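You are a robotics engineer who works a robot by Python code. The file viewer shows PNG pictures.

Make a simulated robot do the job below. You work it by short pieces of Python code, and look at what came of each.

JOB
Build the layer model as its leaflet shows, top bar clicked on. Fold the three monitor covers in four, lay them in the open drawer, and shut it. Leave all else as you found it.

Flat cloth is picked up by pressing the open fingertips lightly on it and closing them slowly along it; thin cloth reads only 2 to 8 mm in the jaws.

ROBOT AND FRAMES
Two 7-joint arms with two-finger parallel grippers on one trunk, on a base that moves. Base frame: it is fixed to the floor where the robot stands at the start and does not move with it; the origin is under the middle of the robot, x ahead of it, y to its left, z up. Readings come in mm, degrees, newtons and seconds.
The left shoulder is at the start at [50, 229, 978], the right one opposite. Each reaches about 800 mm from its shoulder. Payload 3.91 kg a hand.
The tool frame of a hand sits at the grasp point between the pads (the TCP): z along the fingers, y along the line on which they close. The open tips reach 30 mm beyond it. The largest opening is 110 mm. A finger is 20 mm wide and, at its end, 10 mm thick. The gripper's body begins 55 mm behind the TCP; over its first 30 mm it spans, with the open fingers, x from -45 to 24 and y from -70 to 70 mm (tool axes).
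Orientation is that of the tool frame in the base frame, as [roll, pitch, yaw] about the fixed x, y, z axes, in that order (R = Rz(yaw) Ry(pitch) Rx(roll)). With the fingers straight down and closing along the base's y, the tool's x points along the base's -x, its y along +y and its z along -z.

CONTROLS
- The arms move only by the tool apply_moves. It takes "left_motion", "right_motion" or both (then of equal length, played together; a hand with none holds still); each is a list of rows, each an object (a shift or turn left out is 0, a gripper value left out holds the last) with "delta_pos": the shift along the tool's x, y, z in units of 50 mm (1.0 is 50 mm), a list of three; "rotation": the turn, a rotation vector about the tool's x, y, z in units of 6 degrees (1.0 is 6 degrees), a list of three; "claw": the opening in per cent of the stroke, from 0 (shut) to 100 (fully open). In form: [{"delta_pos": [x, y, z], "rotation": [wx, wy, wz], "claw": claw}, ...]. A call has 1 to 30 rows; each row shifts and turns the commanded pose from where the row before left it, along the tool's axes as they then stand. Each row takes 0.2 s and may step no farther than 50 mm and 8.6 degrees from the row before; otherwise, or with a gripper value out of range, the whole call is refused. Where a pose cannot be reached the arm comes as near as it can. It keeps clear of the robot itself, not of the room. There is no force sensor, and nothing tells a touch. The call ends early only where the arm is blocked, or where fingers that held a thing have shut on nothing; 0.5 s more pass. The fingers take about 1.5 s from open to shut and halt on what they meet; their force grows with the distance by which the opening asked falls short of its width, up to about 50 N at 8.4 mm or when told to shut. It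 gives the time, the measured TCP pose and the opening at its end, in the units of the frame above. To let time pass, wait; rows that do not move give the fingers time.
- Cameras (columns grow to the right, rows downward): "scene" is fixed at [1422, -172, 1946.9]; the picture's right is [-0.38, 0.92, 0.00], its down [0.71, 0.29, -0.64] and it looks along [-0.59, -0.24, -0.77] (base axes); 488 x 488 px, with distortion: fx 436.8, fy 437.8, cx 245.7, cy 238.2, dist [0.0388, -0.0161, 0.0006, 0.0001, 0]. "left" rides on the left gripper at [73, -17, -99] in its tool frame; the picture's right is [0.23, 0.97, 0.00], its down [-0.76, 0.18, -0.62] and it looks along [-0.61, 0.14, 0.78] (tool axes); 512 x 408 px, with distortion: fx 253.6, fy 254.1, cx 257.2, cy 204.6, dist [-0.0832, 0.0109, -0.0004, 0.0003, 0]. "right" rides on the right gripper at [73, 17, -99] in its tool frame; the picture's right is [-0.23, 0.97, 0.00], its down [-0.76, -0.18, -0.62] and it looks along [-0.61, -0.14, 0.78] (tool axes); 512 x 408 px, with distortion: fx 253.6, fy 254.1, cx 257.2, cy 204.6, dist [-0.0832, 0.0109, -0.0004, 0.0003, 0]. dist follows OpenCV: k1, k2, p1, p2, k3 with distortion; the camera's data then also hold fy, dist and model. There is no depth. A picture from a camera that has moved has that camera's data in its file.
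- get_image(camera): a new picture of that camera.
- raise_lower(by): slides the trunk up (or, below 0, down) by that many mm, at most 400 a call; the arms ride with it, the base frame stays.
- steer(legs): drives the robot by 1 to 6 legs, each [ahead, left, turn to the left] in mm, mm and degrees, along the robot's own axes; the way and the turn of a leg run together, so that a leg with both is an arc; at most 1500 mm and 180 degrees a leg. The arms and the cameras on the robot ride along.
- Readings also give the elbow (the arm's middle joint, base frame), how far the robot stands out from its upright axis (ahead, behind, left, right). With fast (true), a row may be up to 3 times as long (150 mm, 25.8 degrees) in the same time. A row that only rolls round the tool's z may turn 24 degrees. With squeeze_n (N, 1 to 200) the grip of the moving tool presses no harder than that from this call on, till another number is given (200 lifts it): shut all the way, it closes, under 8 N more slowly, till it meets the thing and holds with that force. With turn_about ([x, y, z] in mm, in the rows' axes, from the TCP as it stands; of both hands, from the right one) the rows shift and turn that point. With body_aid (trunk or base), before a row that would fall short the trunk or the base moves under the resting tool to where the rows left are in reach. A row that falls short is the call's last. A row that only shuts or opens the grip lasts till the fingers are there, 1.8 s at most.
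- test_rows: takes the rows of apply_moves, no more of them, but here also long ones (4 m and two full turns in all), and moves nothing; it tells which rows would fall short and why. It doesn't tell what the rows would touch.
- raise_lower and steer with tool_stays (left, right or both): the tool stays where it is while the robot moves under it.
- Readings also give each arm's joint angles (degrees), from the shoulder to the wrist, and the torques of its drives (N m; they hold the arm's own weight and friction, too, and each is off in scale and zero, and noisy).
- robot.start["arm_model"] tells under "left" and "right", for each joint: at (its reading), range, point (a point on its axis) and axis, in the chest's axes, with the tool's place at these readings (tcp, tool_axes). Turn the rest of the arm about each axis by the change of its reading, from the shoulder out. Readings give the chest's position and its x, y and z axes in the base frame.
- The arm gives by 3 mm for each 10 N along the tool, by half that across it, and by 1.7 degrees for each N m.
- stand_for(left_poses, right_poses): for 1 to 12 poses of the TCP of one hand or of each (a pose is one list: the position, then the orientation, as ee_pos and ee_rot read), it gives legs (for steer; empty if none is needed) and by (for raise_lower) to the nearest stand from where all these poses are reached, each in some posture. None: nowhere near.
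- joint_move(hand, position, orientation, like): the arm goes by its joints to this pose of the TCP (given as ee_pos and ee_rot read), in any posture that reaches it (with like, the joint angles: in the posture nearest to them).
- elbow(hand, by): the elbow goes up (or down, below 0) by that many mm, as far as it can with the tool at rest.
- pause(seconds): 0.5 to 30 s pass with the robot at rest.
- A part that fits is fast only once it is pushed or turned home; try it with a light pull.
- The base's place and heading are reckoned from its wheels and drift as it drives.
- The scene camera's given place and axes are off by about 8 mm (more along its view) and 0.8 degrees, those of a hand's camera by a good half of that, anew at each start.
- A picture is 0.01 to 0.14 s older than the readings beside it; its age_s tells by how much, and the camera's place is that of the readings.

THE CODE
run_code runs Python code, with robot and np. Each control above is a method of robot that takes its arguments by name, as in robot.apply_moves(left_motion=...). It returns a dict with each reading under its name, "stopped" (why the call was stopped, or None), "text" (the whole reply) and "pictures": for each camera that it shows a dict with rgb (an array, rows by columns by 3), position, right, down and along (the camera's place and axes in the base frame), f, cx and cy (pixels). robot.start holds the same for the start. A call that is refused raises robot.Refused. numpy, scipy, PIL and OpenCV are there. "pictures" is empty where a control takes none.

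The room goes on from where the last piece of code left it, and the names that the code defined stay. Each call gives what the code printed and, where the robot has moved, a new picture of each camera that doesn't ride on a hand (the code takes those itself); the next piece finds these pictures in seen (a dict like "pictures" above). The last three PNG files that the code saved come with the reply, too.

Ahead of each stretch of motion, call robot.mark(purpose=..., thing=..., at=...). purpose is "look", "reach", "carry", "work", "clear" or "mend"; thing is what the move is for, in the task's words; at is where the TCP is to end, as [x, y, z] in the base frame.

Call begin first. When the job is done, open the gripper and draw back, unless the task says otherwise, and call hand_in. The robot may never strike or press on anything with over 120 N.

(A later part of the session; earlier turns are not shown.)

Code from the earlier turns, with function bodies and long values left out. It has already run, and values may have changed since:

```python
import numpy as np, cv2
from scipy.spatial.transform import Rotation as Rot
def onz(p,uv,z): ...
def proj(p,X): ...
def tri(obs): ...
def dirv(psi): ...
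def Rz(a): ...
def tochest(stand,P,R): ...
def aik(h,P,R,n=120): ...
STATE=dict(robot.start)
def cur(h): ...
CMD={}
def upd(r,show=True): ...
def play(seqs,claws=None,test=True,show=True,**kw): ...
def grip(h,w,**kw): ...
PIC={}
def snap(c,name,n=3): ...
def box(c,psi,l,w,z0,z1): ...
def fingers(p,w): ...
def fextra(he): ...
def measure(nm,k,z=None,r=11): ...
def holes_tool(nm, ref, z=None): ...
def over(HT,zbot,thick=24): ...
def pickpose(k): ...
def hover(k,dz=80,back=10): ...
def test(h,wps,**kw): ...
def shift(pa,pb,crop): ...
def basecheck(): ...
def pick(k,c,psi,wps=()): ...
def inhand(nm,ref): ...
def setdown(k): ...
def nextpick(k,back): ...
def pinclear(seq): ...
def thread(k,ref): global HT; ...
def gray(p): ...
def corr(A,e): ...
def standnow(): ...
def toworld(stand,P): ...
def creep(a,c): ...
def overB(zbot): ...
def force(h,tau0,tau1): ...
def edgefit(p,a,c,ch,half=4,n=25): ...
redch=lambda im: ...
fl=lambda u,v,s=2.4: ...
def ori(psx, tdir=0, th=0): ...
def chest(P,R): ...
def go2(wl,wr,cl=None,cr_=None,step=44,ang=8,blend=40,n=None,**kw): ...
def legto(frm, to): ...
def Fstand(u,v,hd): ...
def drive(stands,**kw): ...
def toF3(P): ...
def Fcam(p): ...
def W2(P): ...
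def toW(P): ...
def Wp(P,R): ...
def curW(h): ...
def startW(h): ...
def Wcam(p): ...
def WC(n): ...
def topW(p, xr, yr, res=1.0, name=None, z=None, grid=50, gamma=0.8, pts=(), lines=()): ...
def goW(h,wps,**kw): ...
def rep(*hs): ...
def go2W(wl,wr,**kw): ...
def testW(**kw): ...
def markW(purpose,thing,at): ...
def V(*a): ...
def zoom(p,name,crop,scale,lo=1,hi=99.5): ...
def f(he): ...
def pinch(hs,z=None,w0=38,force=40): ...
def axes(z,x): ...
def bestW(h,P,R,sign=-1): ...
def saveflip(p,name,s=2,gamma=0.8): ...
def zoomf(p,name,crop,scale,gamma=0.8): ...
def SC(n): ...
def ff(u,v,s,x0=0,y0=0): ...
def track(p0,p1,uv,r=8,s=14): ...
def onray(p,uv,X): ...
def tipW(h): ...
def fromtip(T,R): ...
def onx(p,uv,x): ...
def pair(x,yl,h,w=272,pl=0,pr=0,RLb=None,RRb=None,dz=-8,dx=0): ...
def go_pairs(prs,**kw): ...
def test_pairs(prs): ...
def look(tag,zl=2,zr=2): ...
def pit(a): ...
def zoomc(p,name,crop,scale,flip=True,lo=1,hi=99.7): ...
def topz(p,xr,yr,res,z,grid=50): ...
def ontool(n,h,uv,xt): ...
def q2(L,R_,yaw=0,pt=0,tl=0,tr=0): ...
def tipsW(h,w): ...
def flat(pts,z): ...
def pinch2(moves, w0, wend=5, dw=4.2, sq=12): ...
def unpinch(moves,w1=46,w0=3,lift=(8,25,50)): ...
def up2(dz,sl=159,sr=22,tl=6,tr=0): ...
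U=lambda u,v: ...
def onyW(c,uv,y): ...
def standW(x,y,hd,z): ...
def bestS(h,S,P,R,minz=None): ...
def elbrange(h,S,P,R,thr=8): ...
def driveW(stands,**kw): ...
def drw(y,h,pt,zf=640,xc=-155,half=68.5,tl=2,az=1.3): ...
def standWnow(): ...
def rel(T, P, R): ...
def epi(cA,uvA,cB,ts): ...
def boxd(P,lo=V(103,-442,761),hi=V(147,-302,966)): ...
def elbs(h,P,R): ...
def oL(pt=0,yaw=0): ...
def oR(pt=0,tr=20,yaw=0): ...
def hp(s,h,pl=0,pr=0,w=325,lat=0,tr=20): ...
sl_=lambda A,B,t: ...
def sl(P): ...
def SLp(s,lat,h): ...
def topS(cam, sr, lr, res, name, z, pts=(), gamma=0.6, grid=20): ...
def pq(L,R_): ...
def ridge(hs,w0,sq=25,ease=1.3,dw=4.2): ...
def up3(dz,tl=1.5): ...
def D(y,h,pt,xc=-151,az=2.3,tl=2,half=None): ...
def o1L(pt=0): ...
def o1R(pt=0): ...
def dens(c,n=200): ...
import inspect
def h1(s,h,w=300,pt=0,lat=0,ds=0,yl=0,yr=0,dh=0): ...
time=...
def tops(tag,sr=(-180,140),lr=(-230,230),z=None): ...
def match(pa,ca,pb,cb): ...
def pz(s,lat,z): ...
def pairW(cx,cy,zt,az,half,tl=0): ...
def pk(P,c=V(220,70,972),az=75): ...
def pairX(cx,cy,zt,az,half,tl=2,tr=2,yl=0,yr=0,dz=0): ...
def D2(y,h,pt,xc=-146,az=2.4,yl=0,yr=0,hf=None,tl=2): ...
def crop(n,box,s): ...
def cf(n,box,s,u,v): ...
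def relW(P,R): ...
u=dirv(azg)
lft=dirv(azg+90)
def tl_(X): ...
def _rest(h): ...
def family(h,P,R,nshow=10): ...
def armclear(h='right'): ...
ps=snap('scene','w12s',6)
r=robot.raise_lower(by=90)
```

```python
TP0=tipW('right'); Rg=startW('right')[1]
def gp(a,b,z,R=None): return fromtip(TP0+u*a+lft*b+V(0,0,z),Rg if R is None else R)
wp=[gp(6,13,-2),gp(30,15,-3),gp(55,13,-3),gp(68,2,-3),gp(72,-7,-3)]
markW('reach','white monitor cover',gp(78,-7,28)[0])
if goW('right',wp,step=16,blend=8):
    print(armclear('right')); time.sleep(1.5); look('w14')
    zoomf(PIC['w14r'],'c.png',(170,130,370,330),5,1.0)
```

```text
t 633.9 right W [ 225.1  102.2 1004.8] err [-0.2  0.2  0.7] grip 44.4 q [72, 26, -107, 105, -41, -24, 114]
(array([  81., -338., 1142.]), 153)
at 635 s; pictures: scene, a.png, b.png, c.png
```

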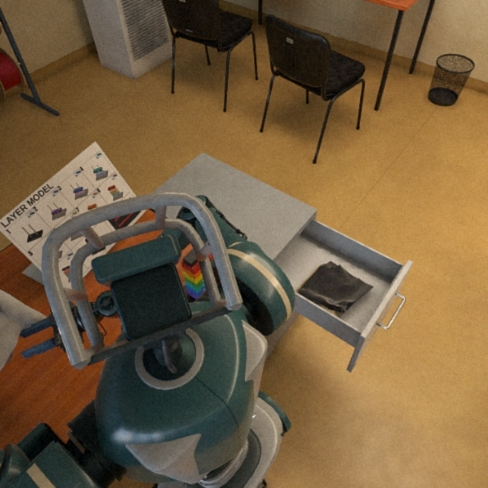

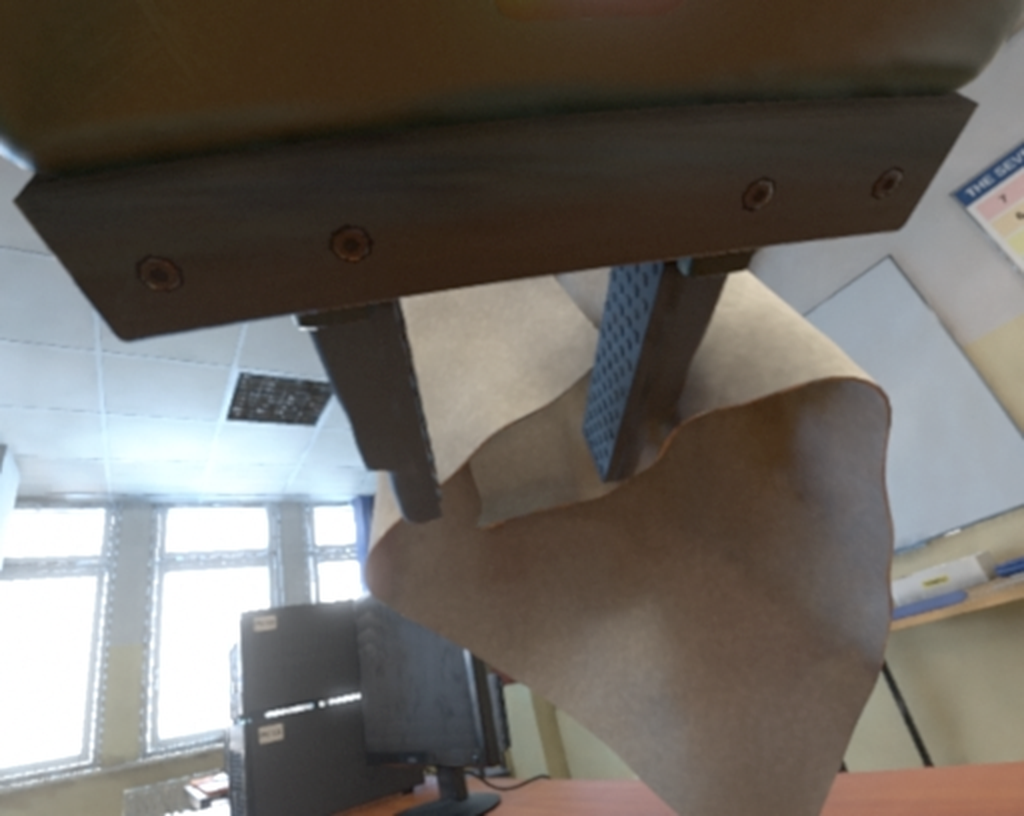

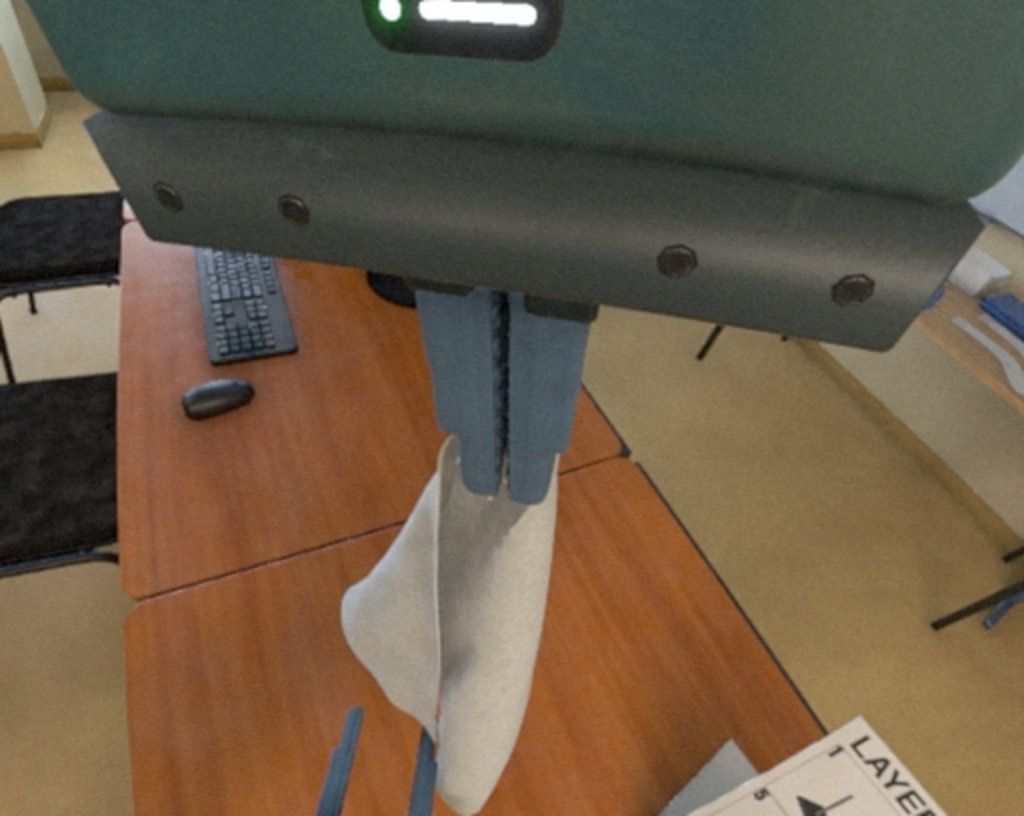

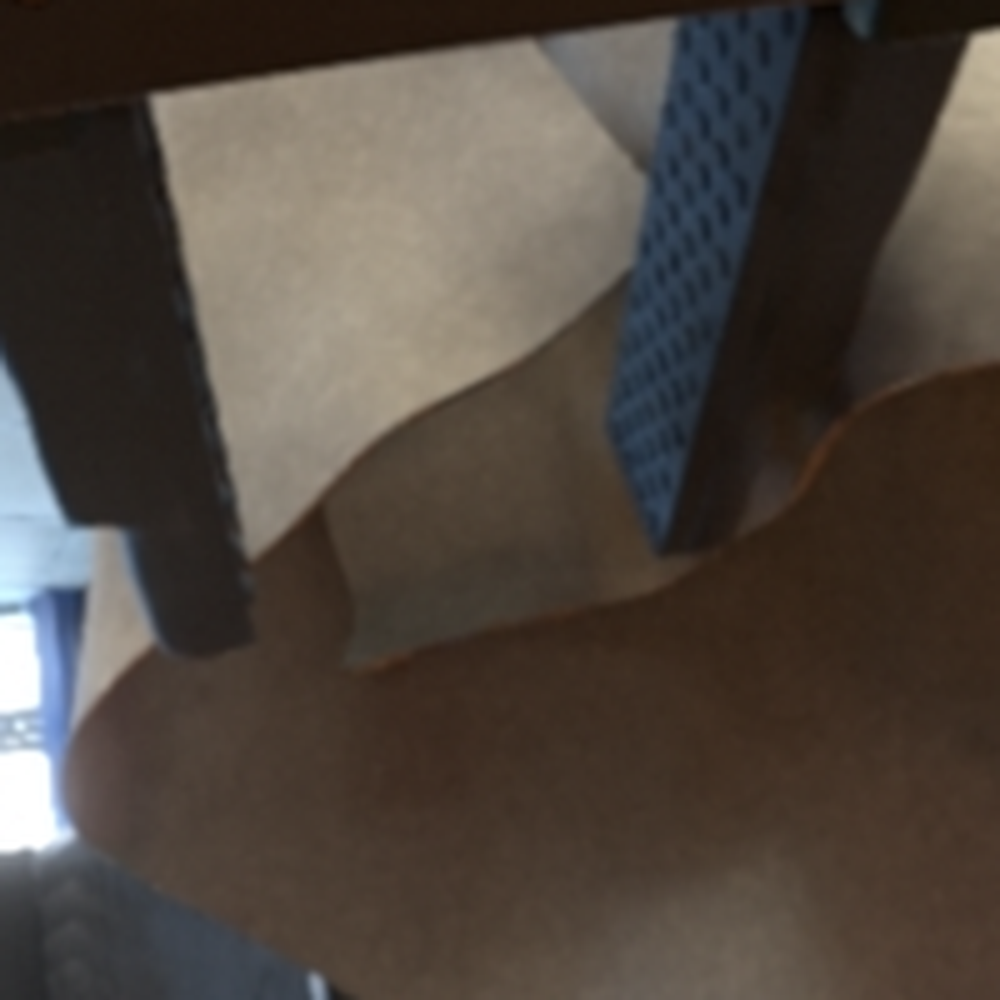

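```python
wp=[gp(74,-20,-3),gp(76,-34,-3)]
if goW('right',wp,step=14,blend=8):
    time.sleep(1.5); look('w15')
    zoomf(PIC['w15l'],'c.png',(160,280,300,408),7,1.3)
```

```text
t 636.0 right W [ 250.7   92.  1005.3] err [-0.   0.   1.2] grip 44.4 q [70, 28, -103, 101, -44, -18, 116]
at 637 s; pictures: scene, a.png, b.png, c.png
```

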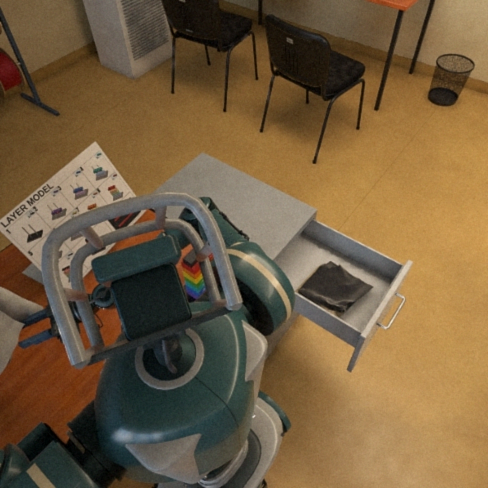

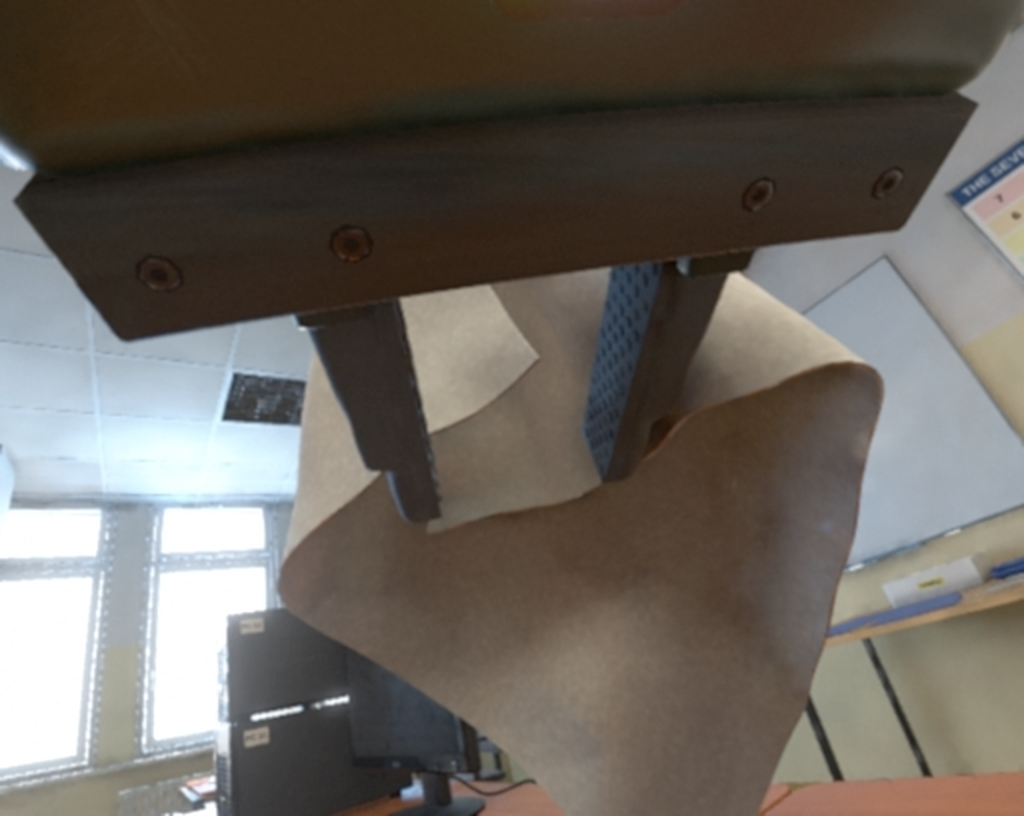

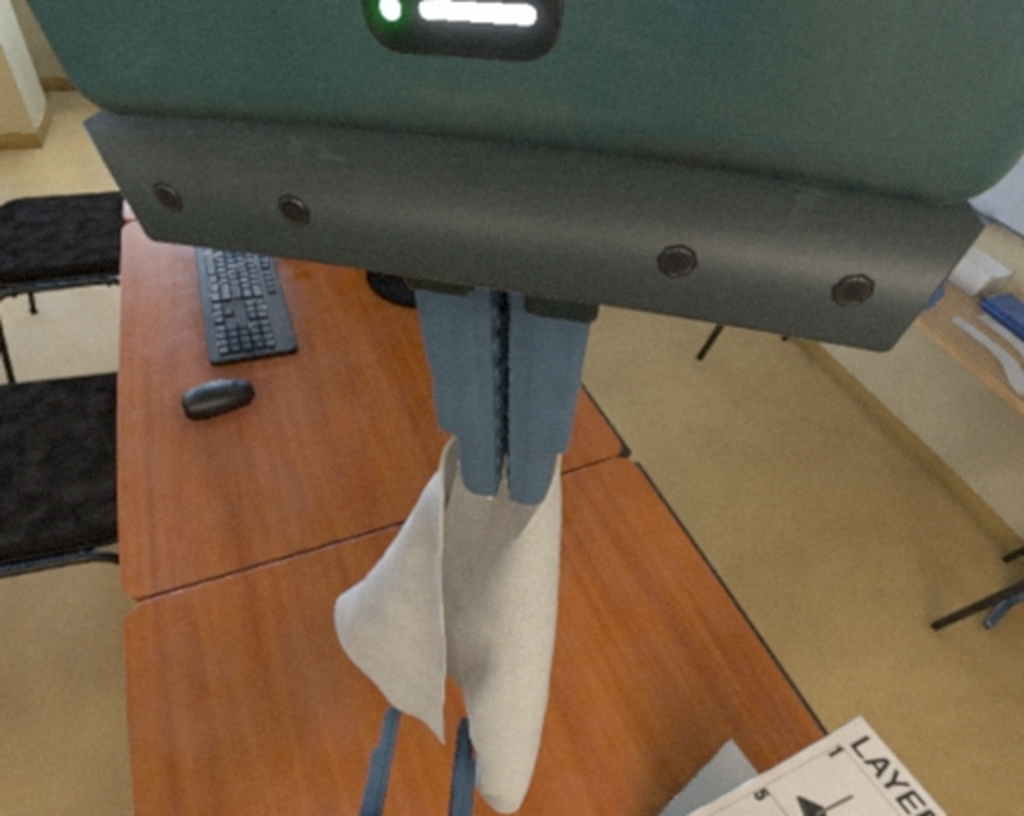

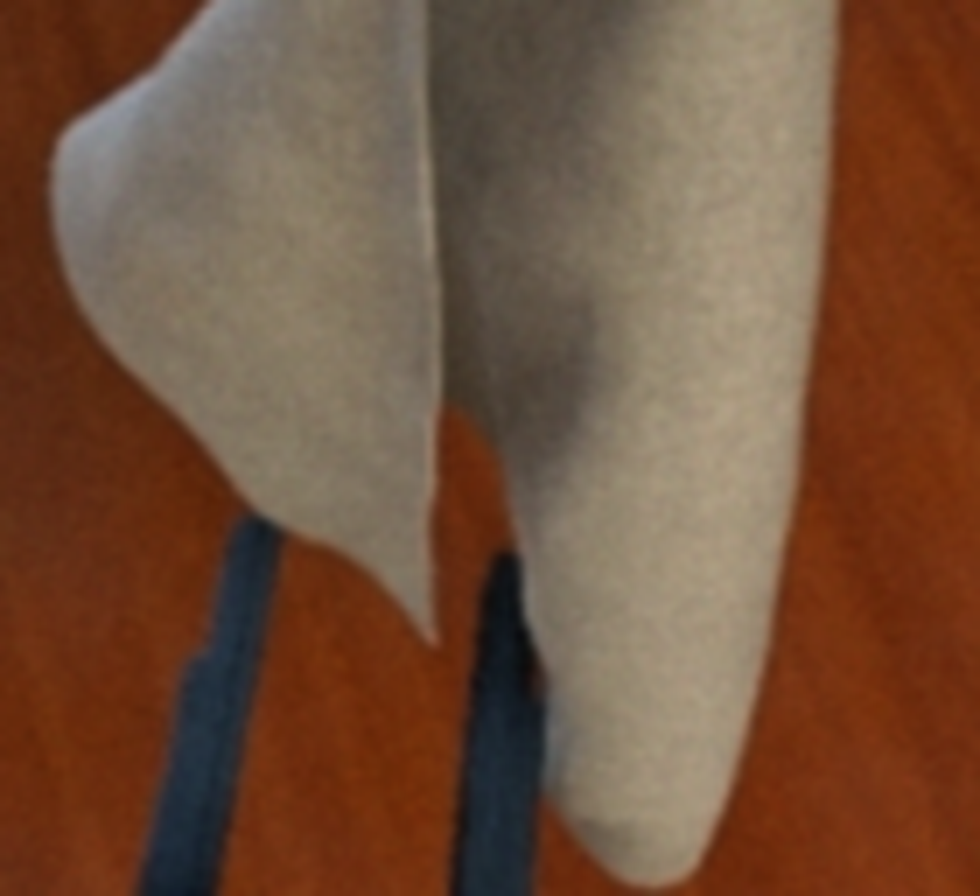

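```python
pl=WC('w15l'); pr=WC('w15r')
X,res=tri([(pl,ff(444,745,2)),(pr,ff(539,357,2))]); print(X.round(),tl_(X),res); Kc=X
X2,res=tri([(pl,ff(410,716,2)),(pr,ff(462,422,2))]); print(X2.round(),tl_(X2),res)
P,R=curW('right')
for sy,uv in ((-1,(393,708)),(1,(466,719))):
    q=P+R@V(-10,sy*(22.2+3),30); print(q.round(),tl_(q),proj(pl,q),ff(*uv,2))
    q=P+R@V(-10,-sy*(22.2+3),30); print('  alt',proj(pl,q))
```

```text
[ 262.   94. 1024.] [-22.  -9.  24.] [array([-1.8, -0.8]), array([ 4.7, -1.8])]
[ 249.  122. 1017.] [-5. 17. 17.] [array([-3. , -0.6]), array([ 7.5, -1.7])]
[ 288.  106. 1010.] [  2. -25.  10.] [[275.6  48.7]] (314.75, 53.25)
  alt [[308.4  53.3]]
[ 245.  132. 1010.] [ 2. 25. 10.] [[308.4  53.3]] (278.25, 47.75)
  alt [[275.6  48.7]]
at 637 s; pictures: none, as the robot has not moved
```

```python
RF=tipW('right')-lft*22.2   # right finger's inner face at the tip
def gq(da,dz,az,w,dl=0):
    uu=dirv(az); ll=dirv(az+90); return fromtip(RF+dirv(68)*da+lft*dl+V(0,0,dz)+ll*w/2,ori(az+180,az,80))
st=[(0,8,64,44),(1,19,69,44),(3,29,73,44),(8,31,75,44),(13,31,76,44)]
play({'right':[Wp(*gq(*s_)) for s_ in st]},show=False); rep('right'); print(armclear())
time.sleep(1); look('w16'); zoomf(PIC['w16l'],'c.png',(160,280,300,408),7,1.3)
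```

```text
t 638.4 right W [ 260.3   94.7 1036.7] err [-0.8 -0.5  1.7] grip 44.4 q [58, 27, -78, 92, -56, 17, 116]
(array([  54., -340., 1091.]), 122)
at 639 s; pictures: scene, a.png, b.png, c.png
```

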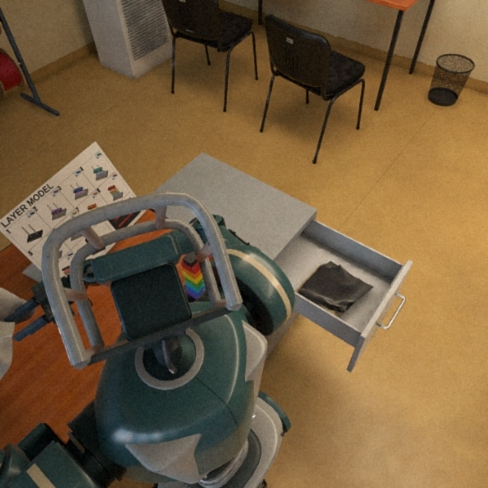

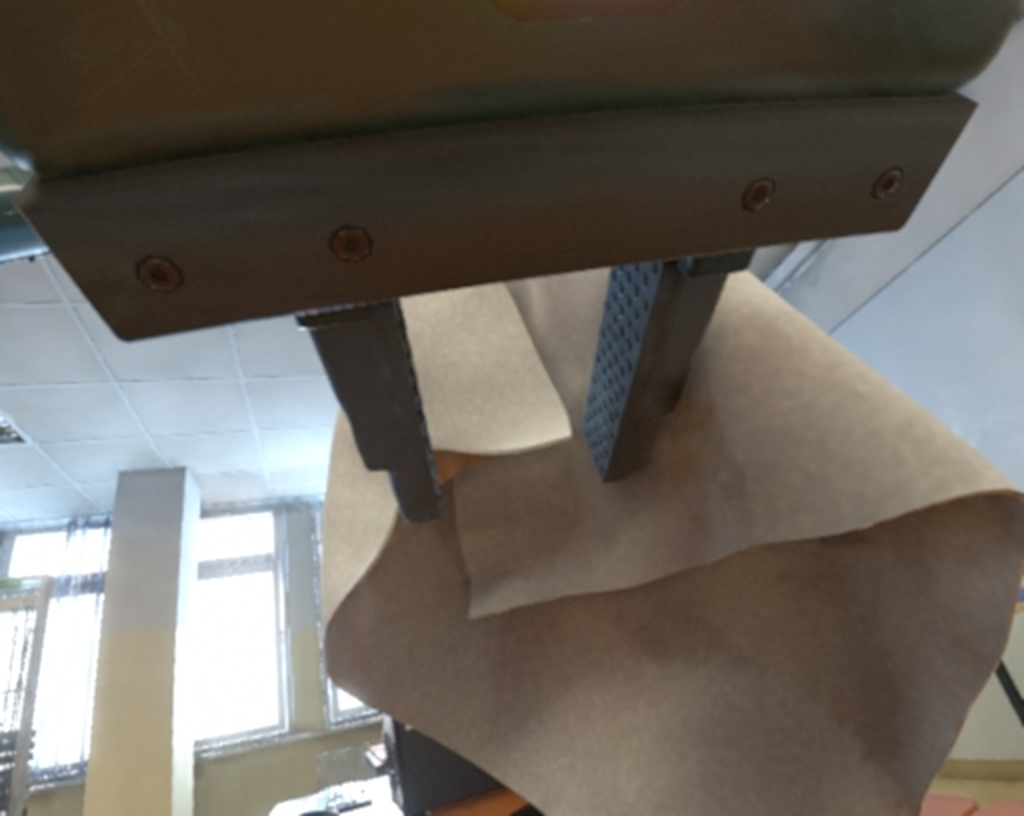

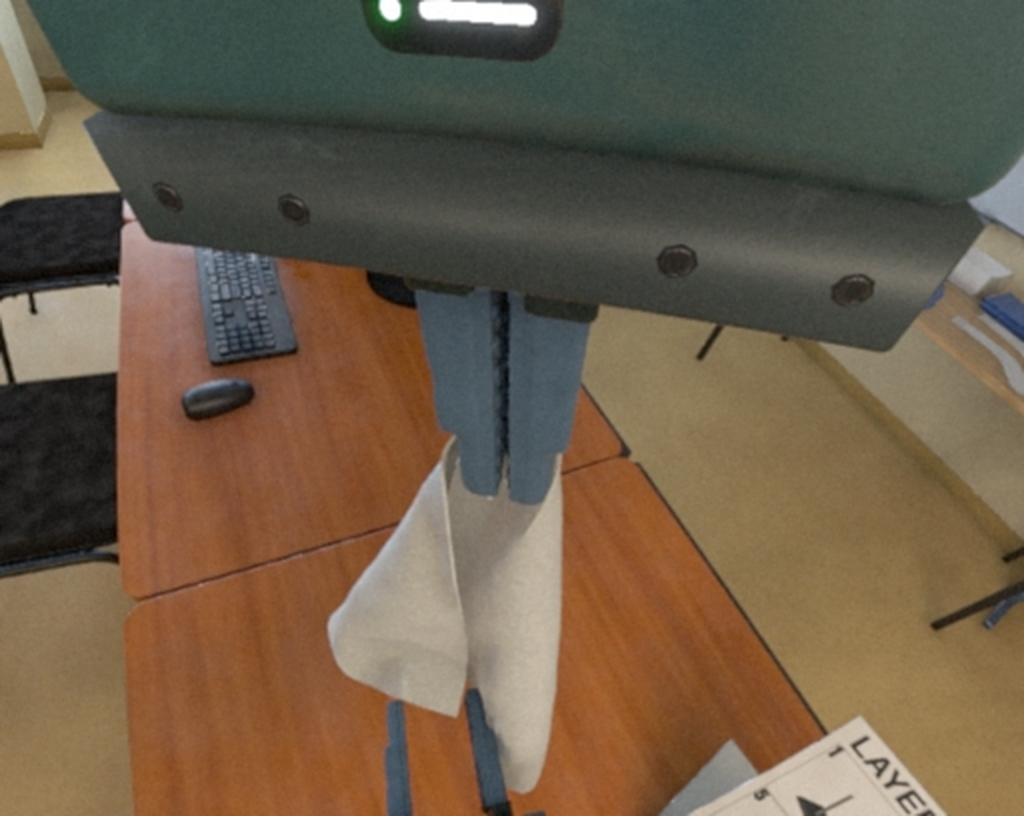

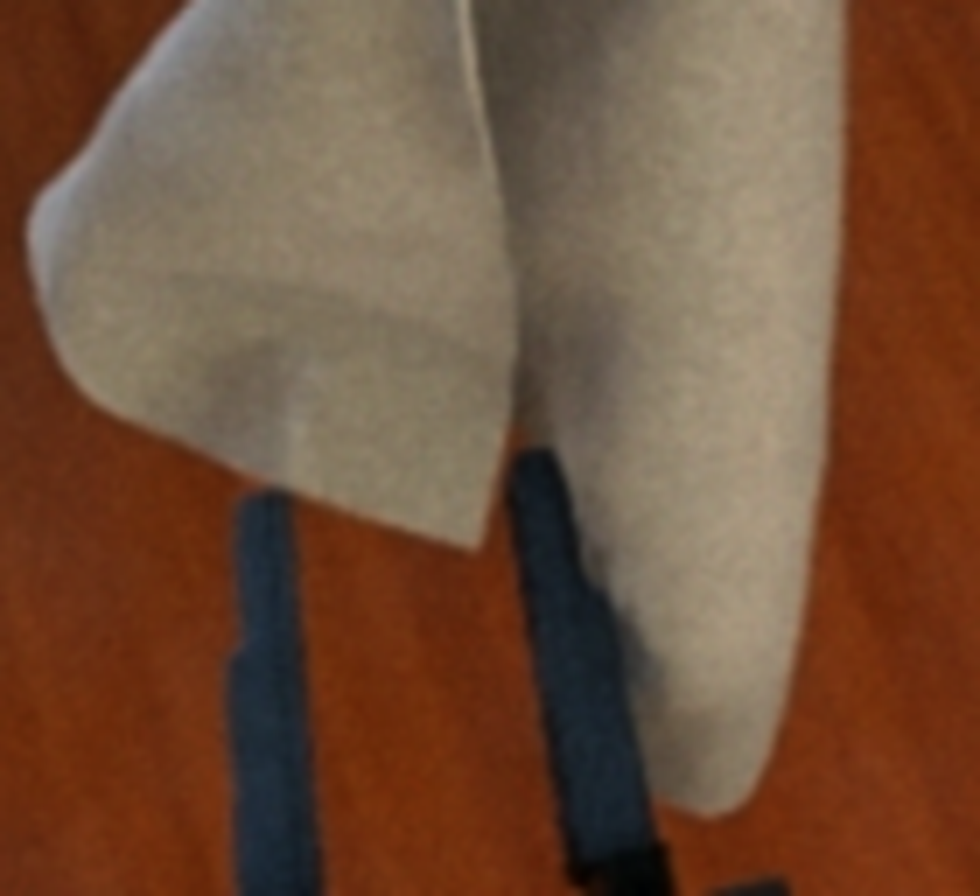

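```python
st=[(11,31,78,56),(10,31,80,68),(10,31,82,76),(10,32,82,76)]
play({'right':[Wp(*gq(*s_)) for s_ in st]},{'right':[s_[3] for s_ in st]},show=False); rep('right'); print(armclear())
time.sleep(1); look('w17'); zoomf(PIC['w17l'],'c.png',(160,280,300,408),7,1.3)
```

```text
t 640.2 right W [ 246.7   92.  1037.4] err [-0.   0.2  1.4] grip 75.8 q [56, 27, -74, 92, -53, 25, 111]
(array([  49., -340., 1082.]), 116)
at 641 s; pictures: scene, a.png, b.png, c.png
```

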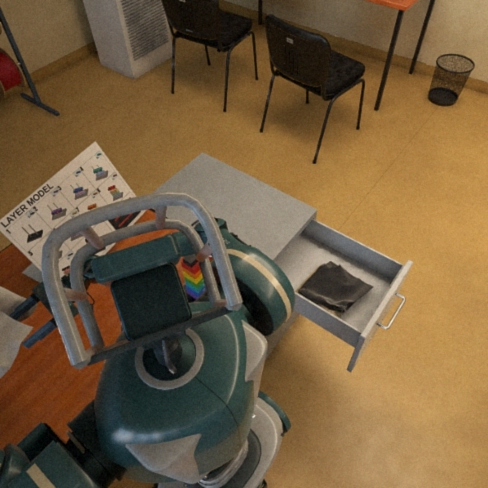

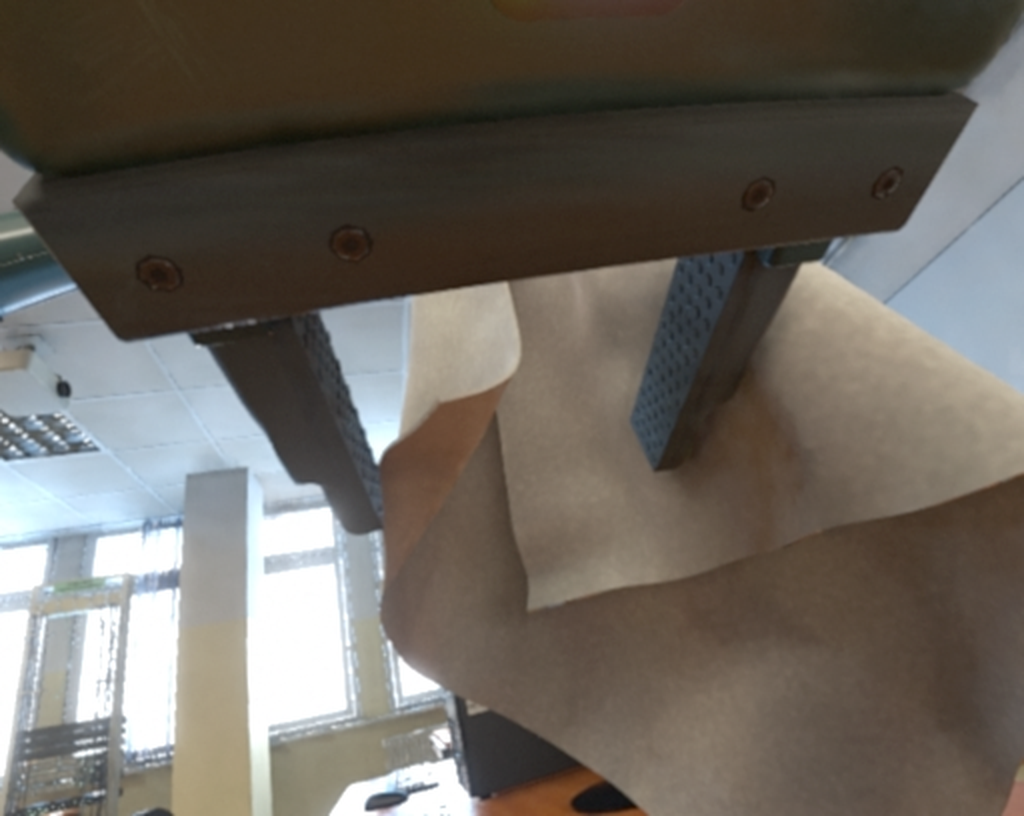

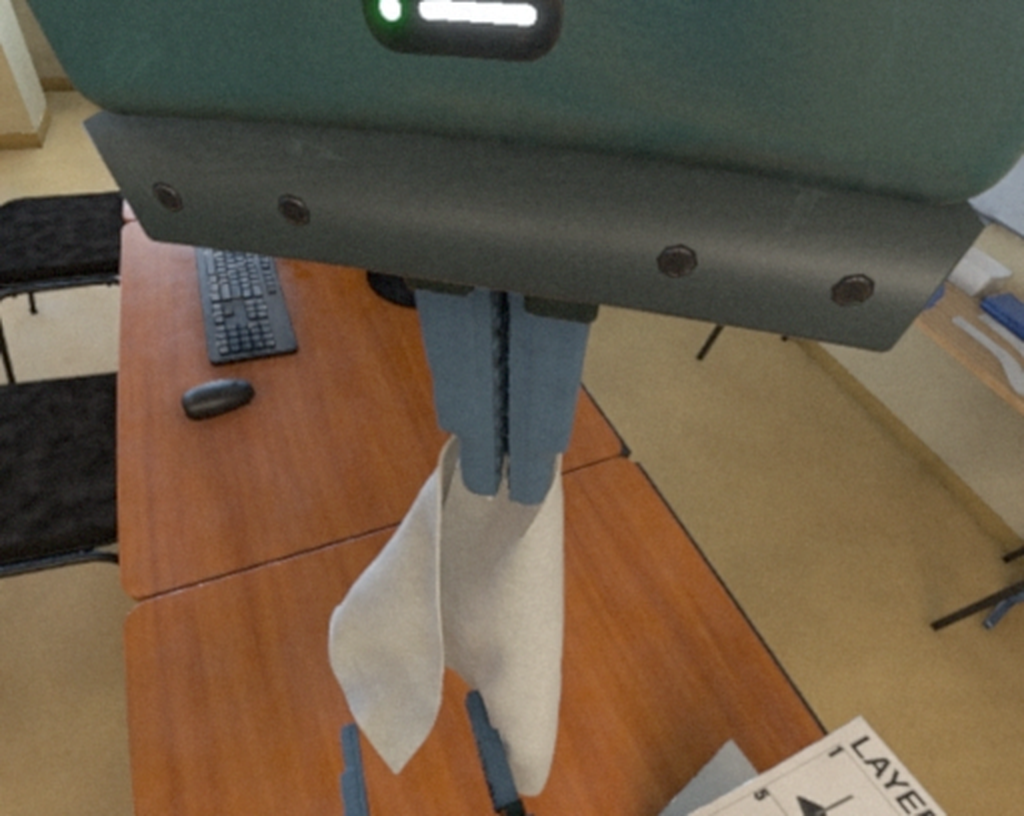

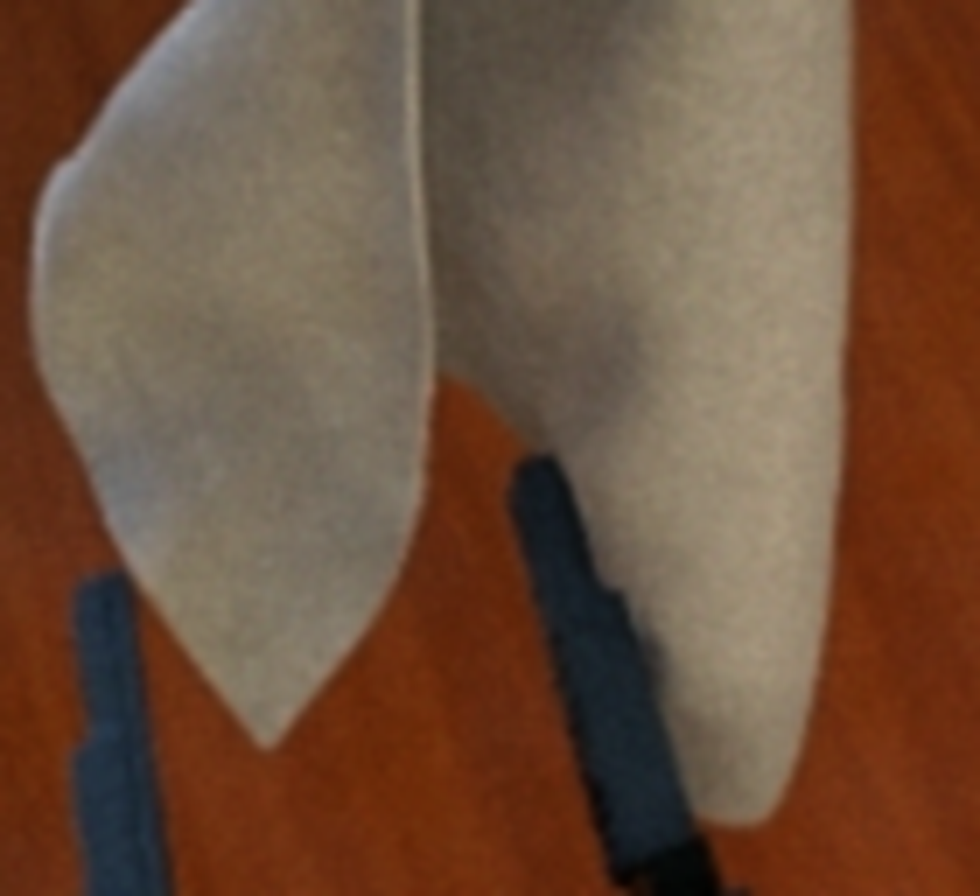

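```python
pl=WC('w17l'); pr=WC('w17r'); P,R=curW('right')
def intool(X): return (R.T@(np.array(X)-P)).round(0)
# shift of the left camera's frame from where it sees the right fingertips
ob=[ff(160*2+105/3.5,280*2+578/3.5,2),ff(160*2+538/3.5,280*2+458/3.5,2)]
qs=[P+R@V(-10,sy*(37.9+3),30) for sy in (1,-1)]
print([proj(pl,q).round(1) for q in qs],ob)
sh=np.mean([onz(pl,o_,q[2])-q for o_,q in zip(ob,sorted(qs,key=lambda q:q[0]))],0); print(sh)
pl_=dict(pl,position=np.array(pl['position'])-sh)
for nm,a,b in [('K',(398,773),(438,402)),('right edge',(435,722),(510,378)),('right edge2',(443,670),(519,335)),('left edge',(358,724),(381,458))]:
    X,res=tri([(pl_,ff(*a,2)),(pr,ff(*b,2))]); print(nm,intool(X),res)
```

```text
[array([[330.5,  45.5]]), array([[273.1,  61.4]])] [(336.25, 44.678571428571445), (274.3928571428571, 61.821428571428555)]
[-4.4  1.6  0. ]
K [-3. 18. -5.] [array([ 0.1, -0. ]), array([-0.3,  0.1])]
right edge [-23.  -7.  14.] [array([ 2.4, -0.1]), array([-5.1,  2. ])]
right edge2 [-58. -17.  32.] [array([1., 0.]), array([-1.7,  0.7])]
left edge [-13.  38.  28.] [array([-0.4,  0.2]), array([ 0.9, -0.1])]
at 641 s; pictures: none, as the robot has not moved
```

```python
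markW('mend','white monitor cover',gq(10,5,82,76)[0])
st=[(8,22,82,76),(5,10,82,76),(4,3,82,76)]
play({'right':[Wp(*gq(*s_)) for s_ in st]},show=False); rep('right'); print(armclear())
time.sleep(2); look('w18'); zoomf(PIC['w18l'],'c.png',(160,280,300,408),7,1.3)
```

```text
t 642.4 right W [ 244.7   86.  1008.3] err [ 0.3 -0.2  1.3] grip 75.8 q [51, 27, -72, 89, -52, 27, 105]
(array([  37., -338., 1064.]), 98)
at 643 s; pictures: scene, a.png, b.png, c.png
```

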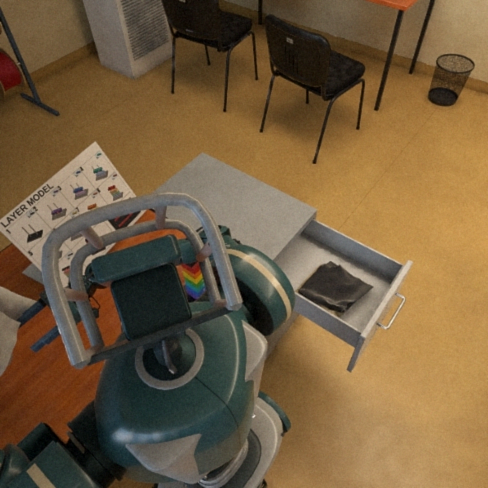

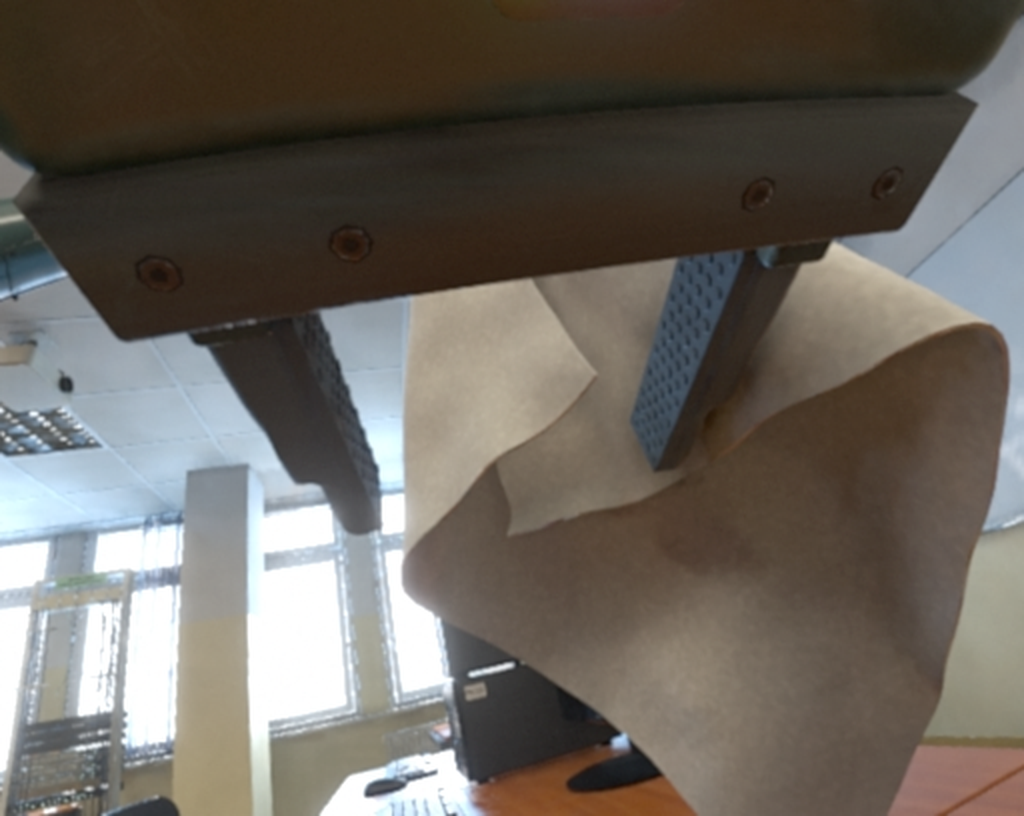

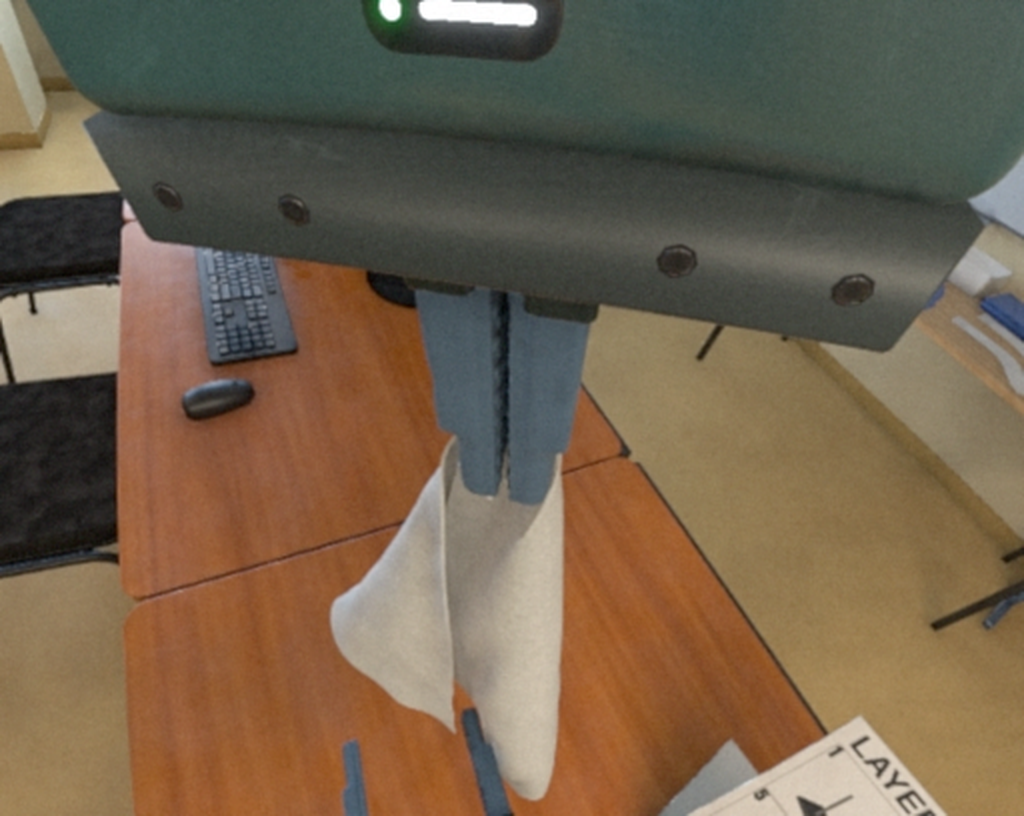

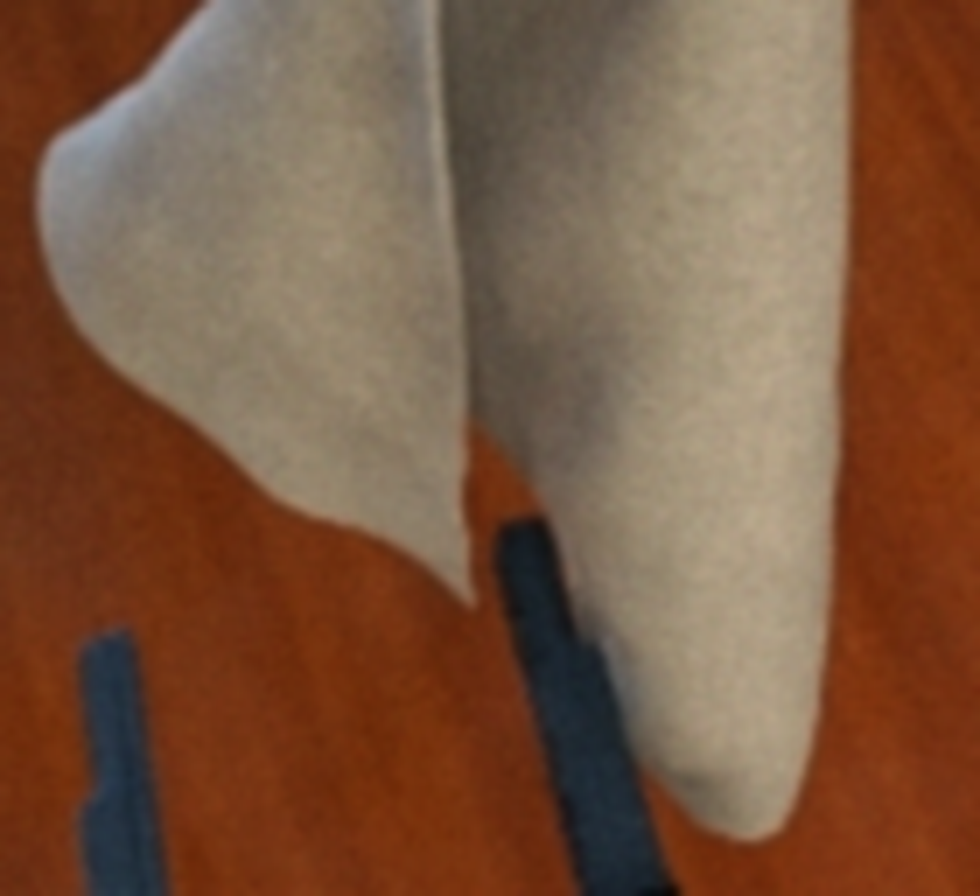

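```python
markW('reach','white monitor cover',gq(22,32,82,30)[0])
st=[(5,14,82,76,-1),(8,26,82,76,-2),(15,32,82,76,-2),(22,32,82,76,-1),(22,32,82,66,0),(22,32,82,56,2),(22,32,82,46,5),(22,32,82,36,8),(22,32,82,26,11)]
play({'right':[Wp(*gq(*s_)) for s_ in st]},{'right':[s_[3] for s_ in st]},show=False,squeeze_n=16); rep('right'); print(armclear())
look('w19'); zoomf(PIC['w19l'],'c.png',(160,280,300,408),7,1.3)
```

```text
t 645.7 right W [ 266.4  104.9 1036.9] err [-0.1  0.1  0.9] grip 54.8 q [57, 23, -73, 86, -52, 28, 109]
(array([  60., -319., 1082.]), 117)
at 647 s; pictures: scene, a.png, b.png, c.png
```

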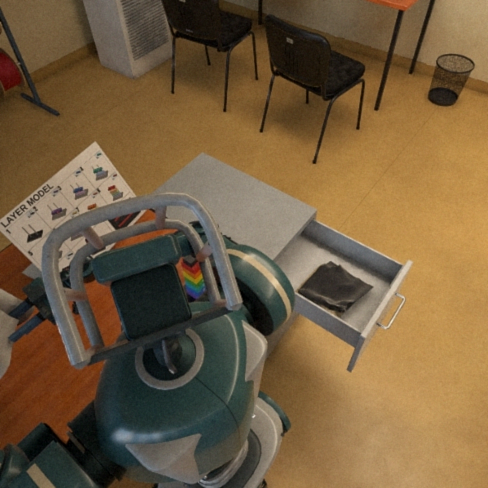

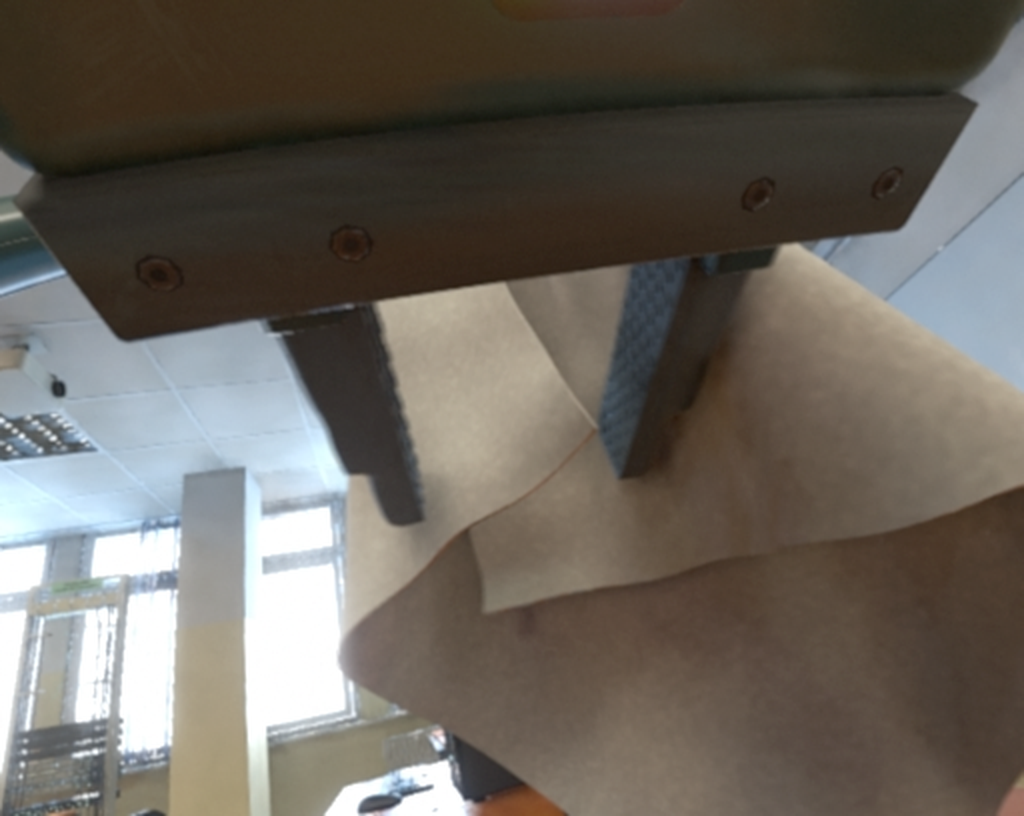

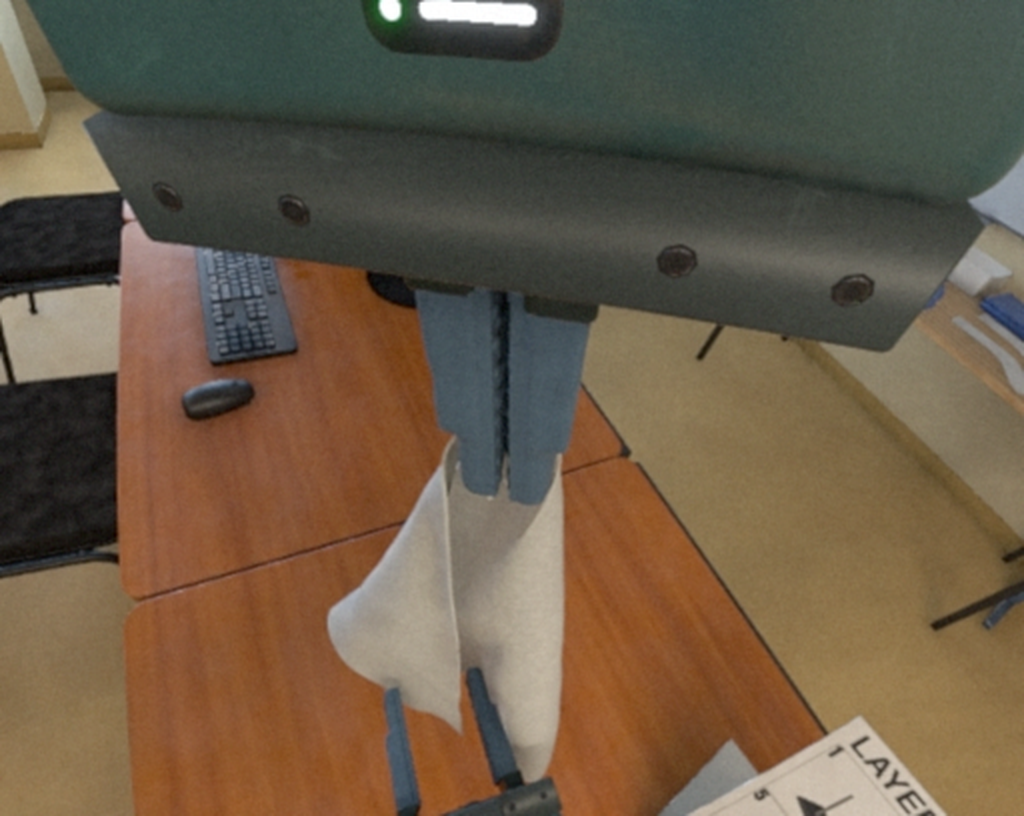

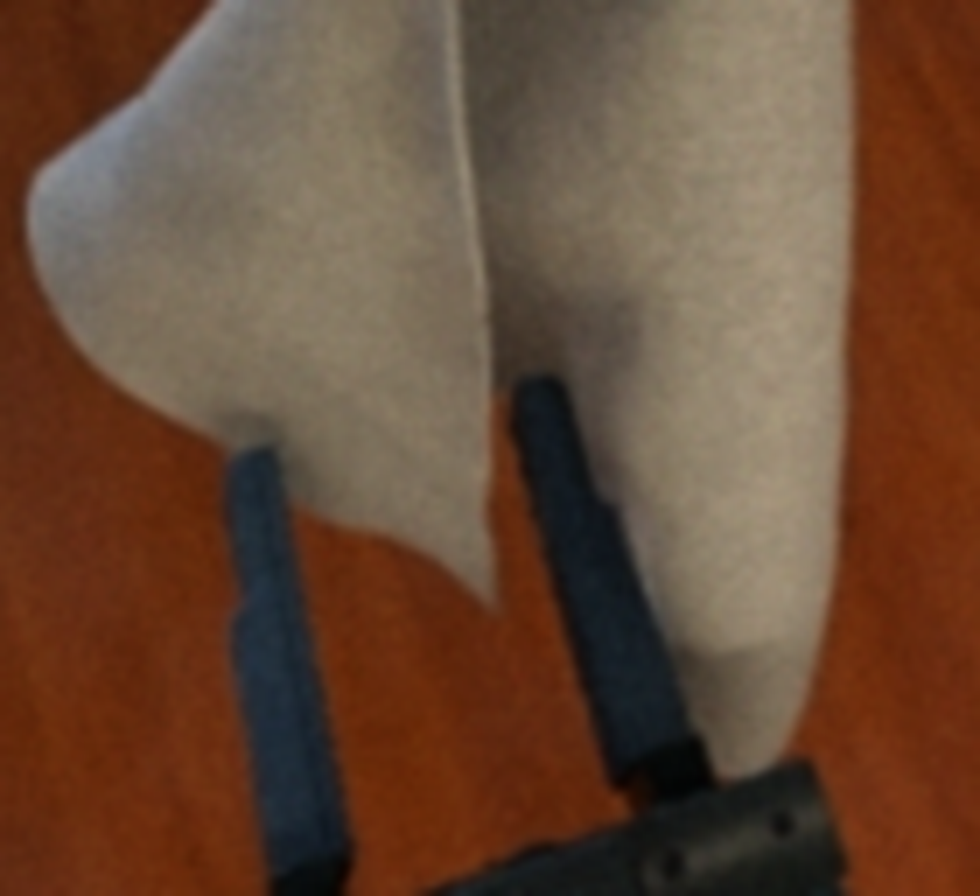

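```python
markW('work','white monitor cover',startW('right')[0])
grip('right',0,squeeze_n=18,show=False); rep('right')
if STATE['right_grip_width']>6: grip('right',0,show=False); rep('right')
look('w20'); zoomf(PIC['w20l'],'c.png',(160,280,300,408),7,1.3)
```

```text
t 649.1 right W [ 266.4  104.9 1036.6] err [-0.1  0.1  0.6] grip 1.9 q [57, 23, -73, 85, -52, 28, 109]
at 650 s; pictures: scene, a.png, b.png, c.png
```

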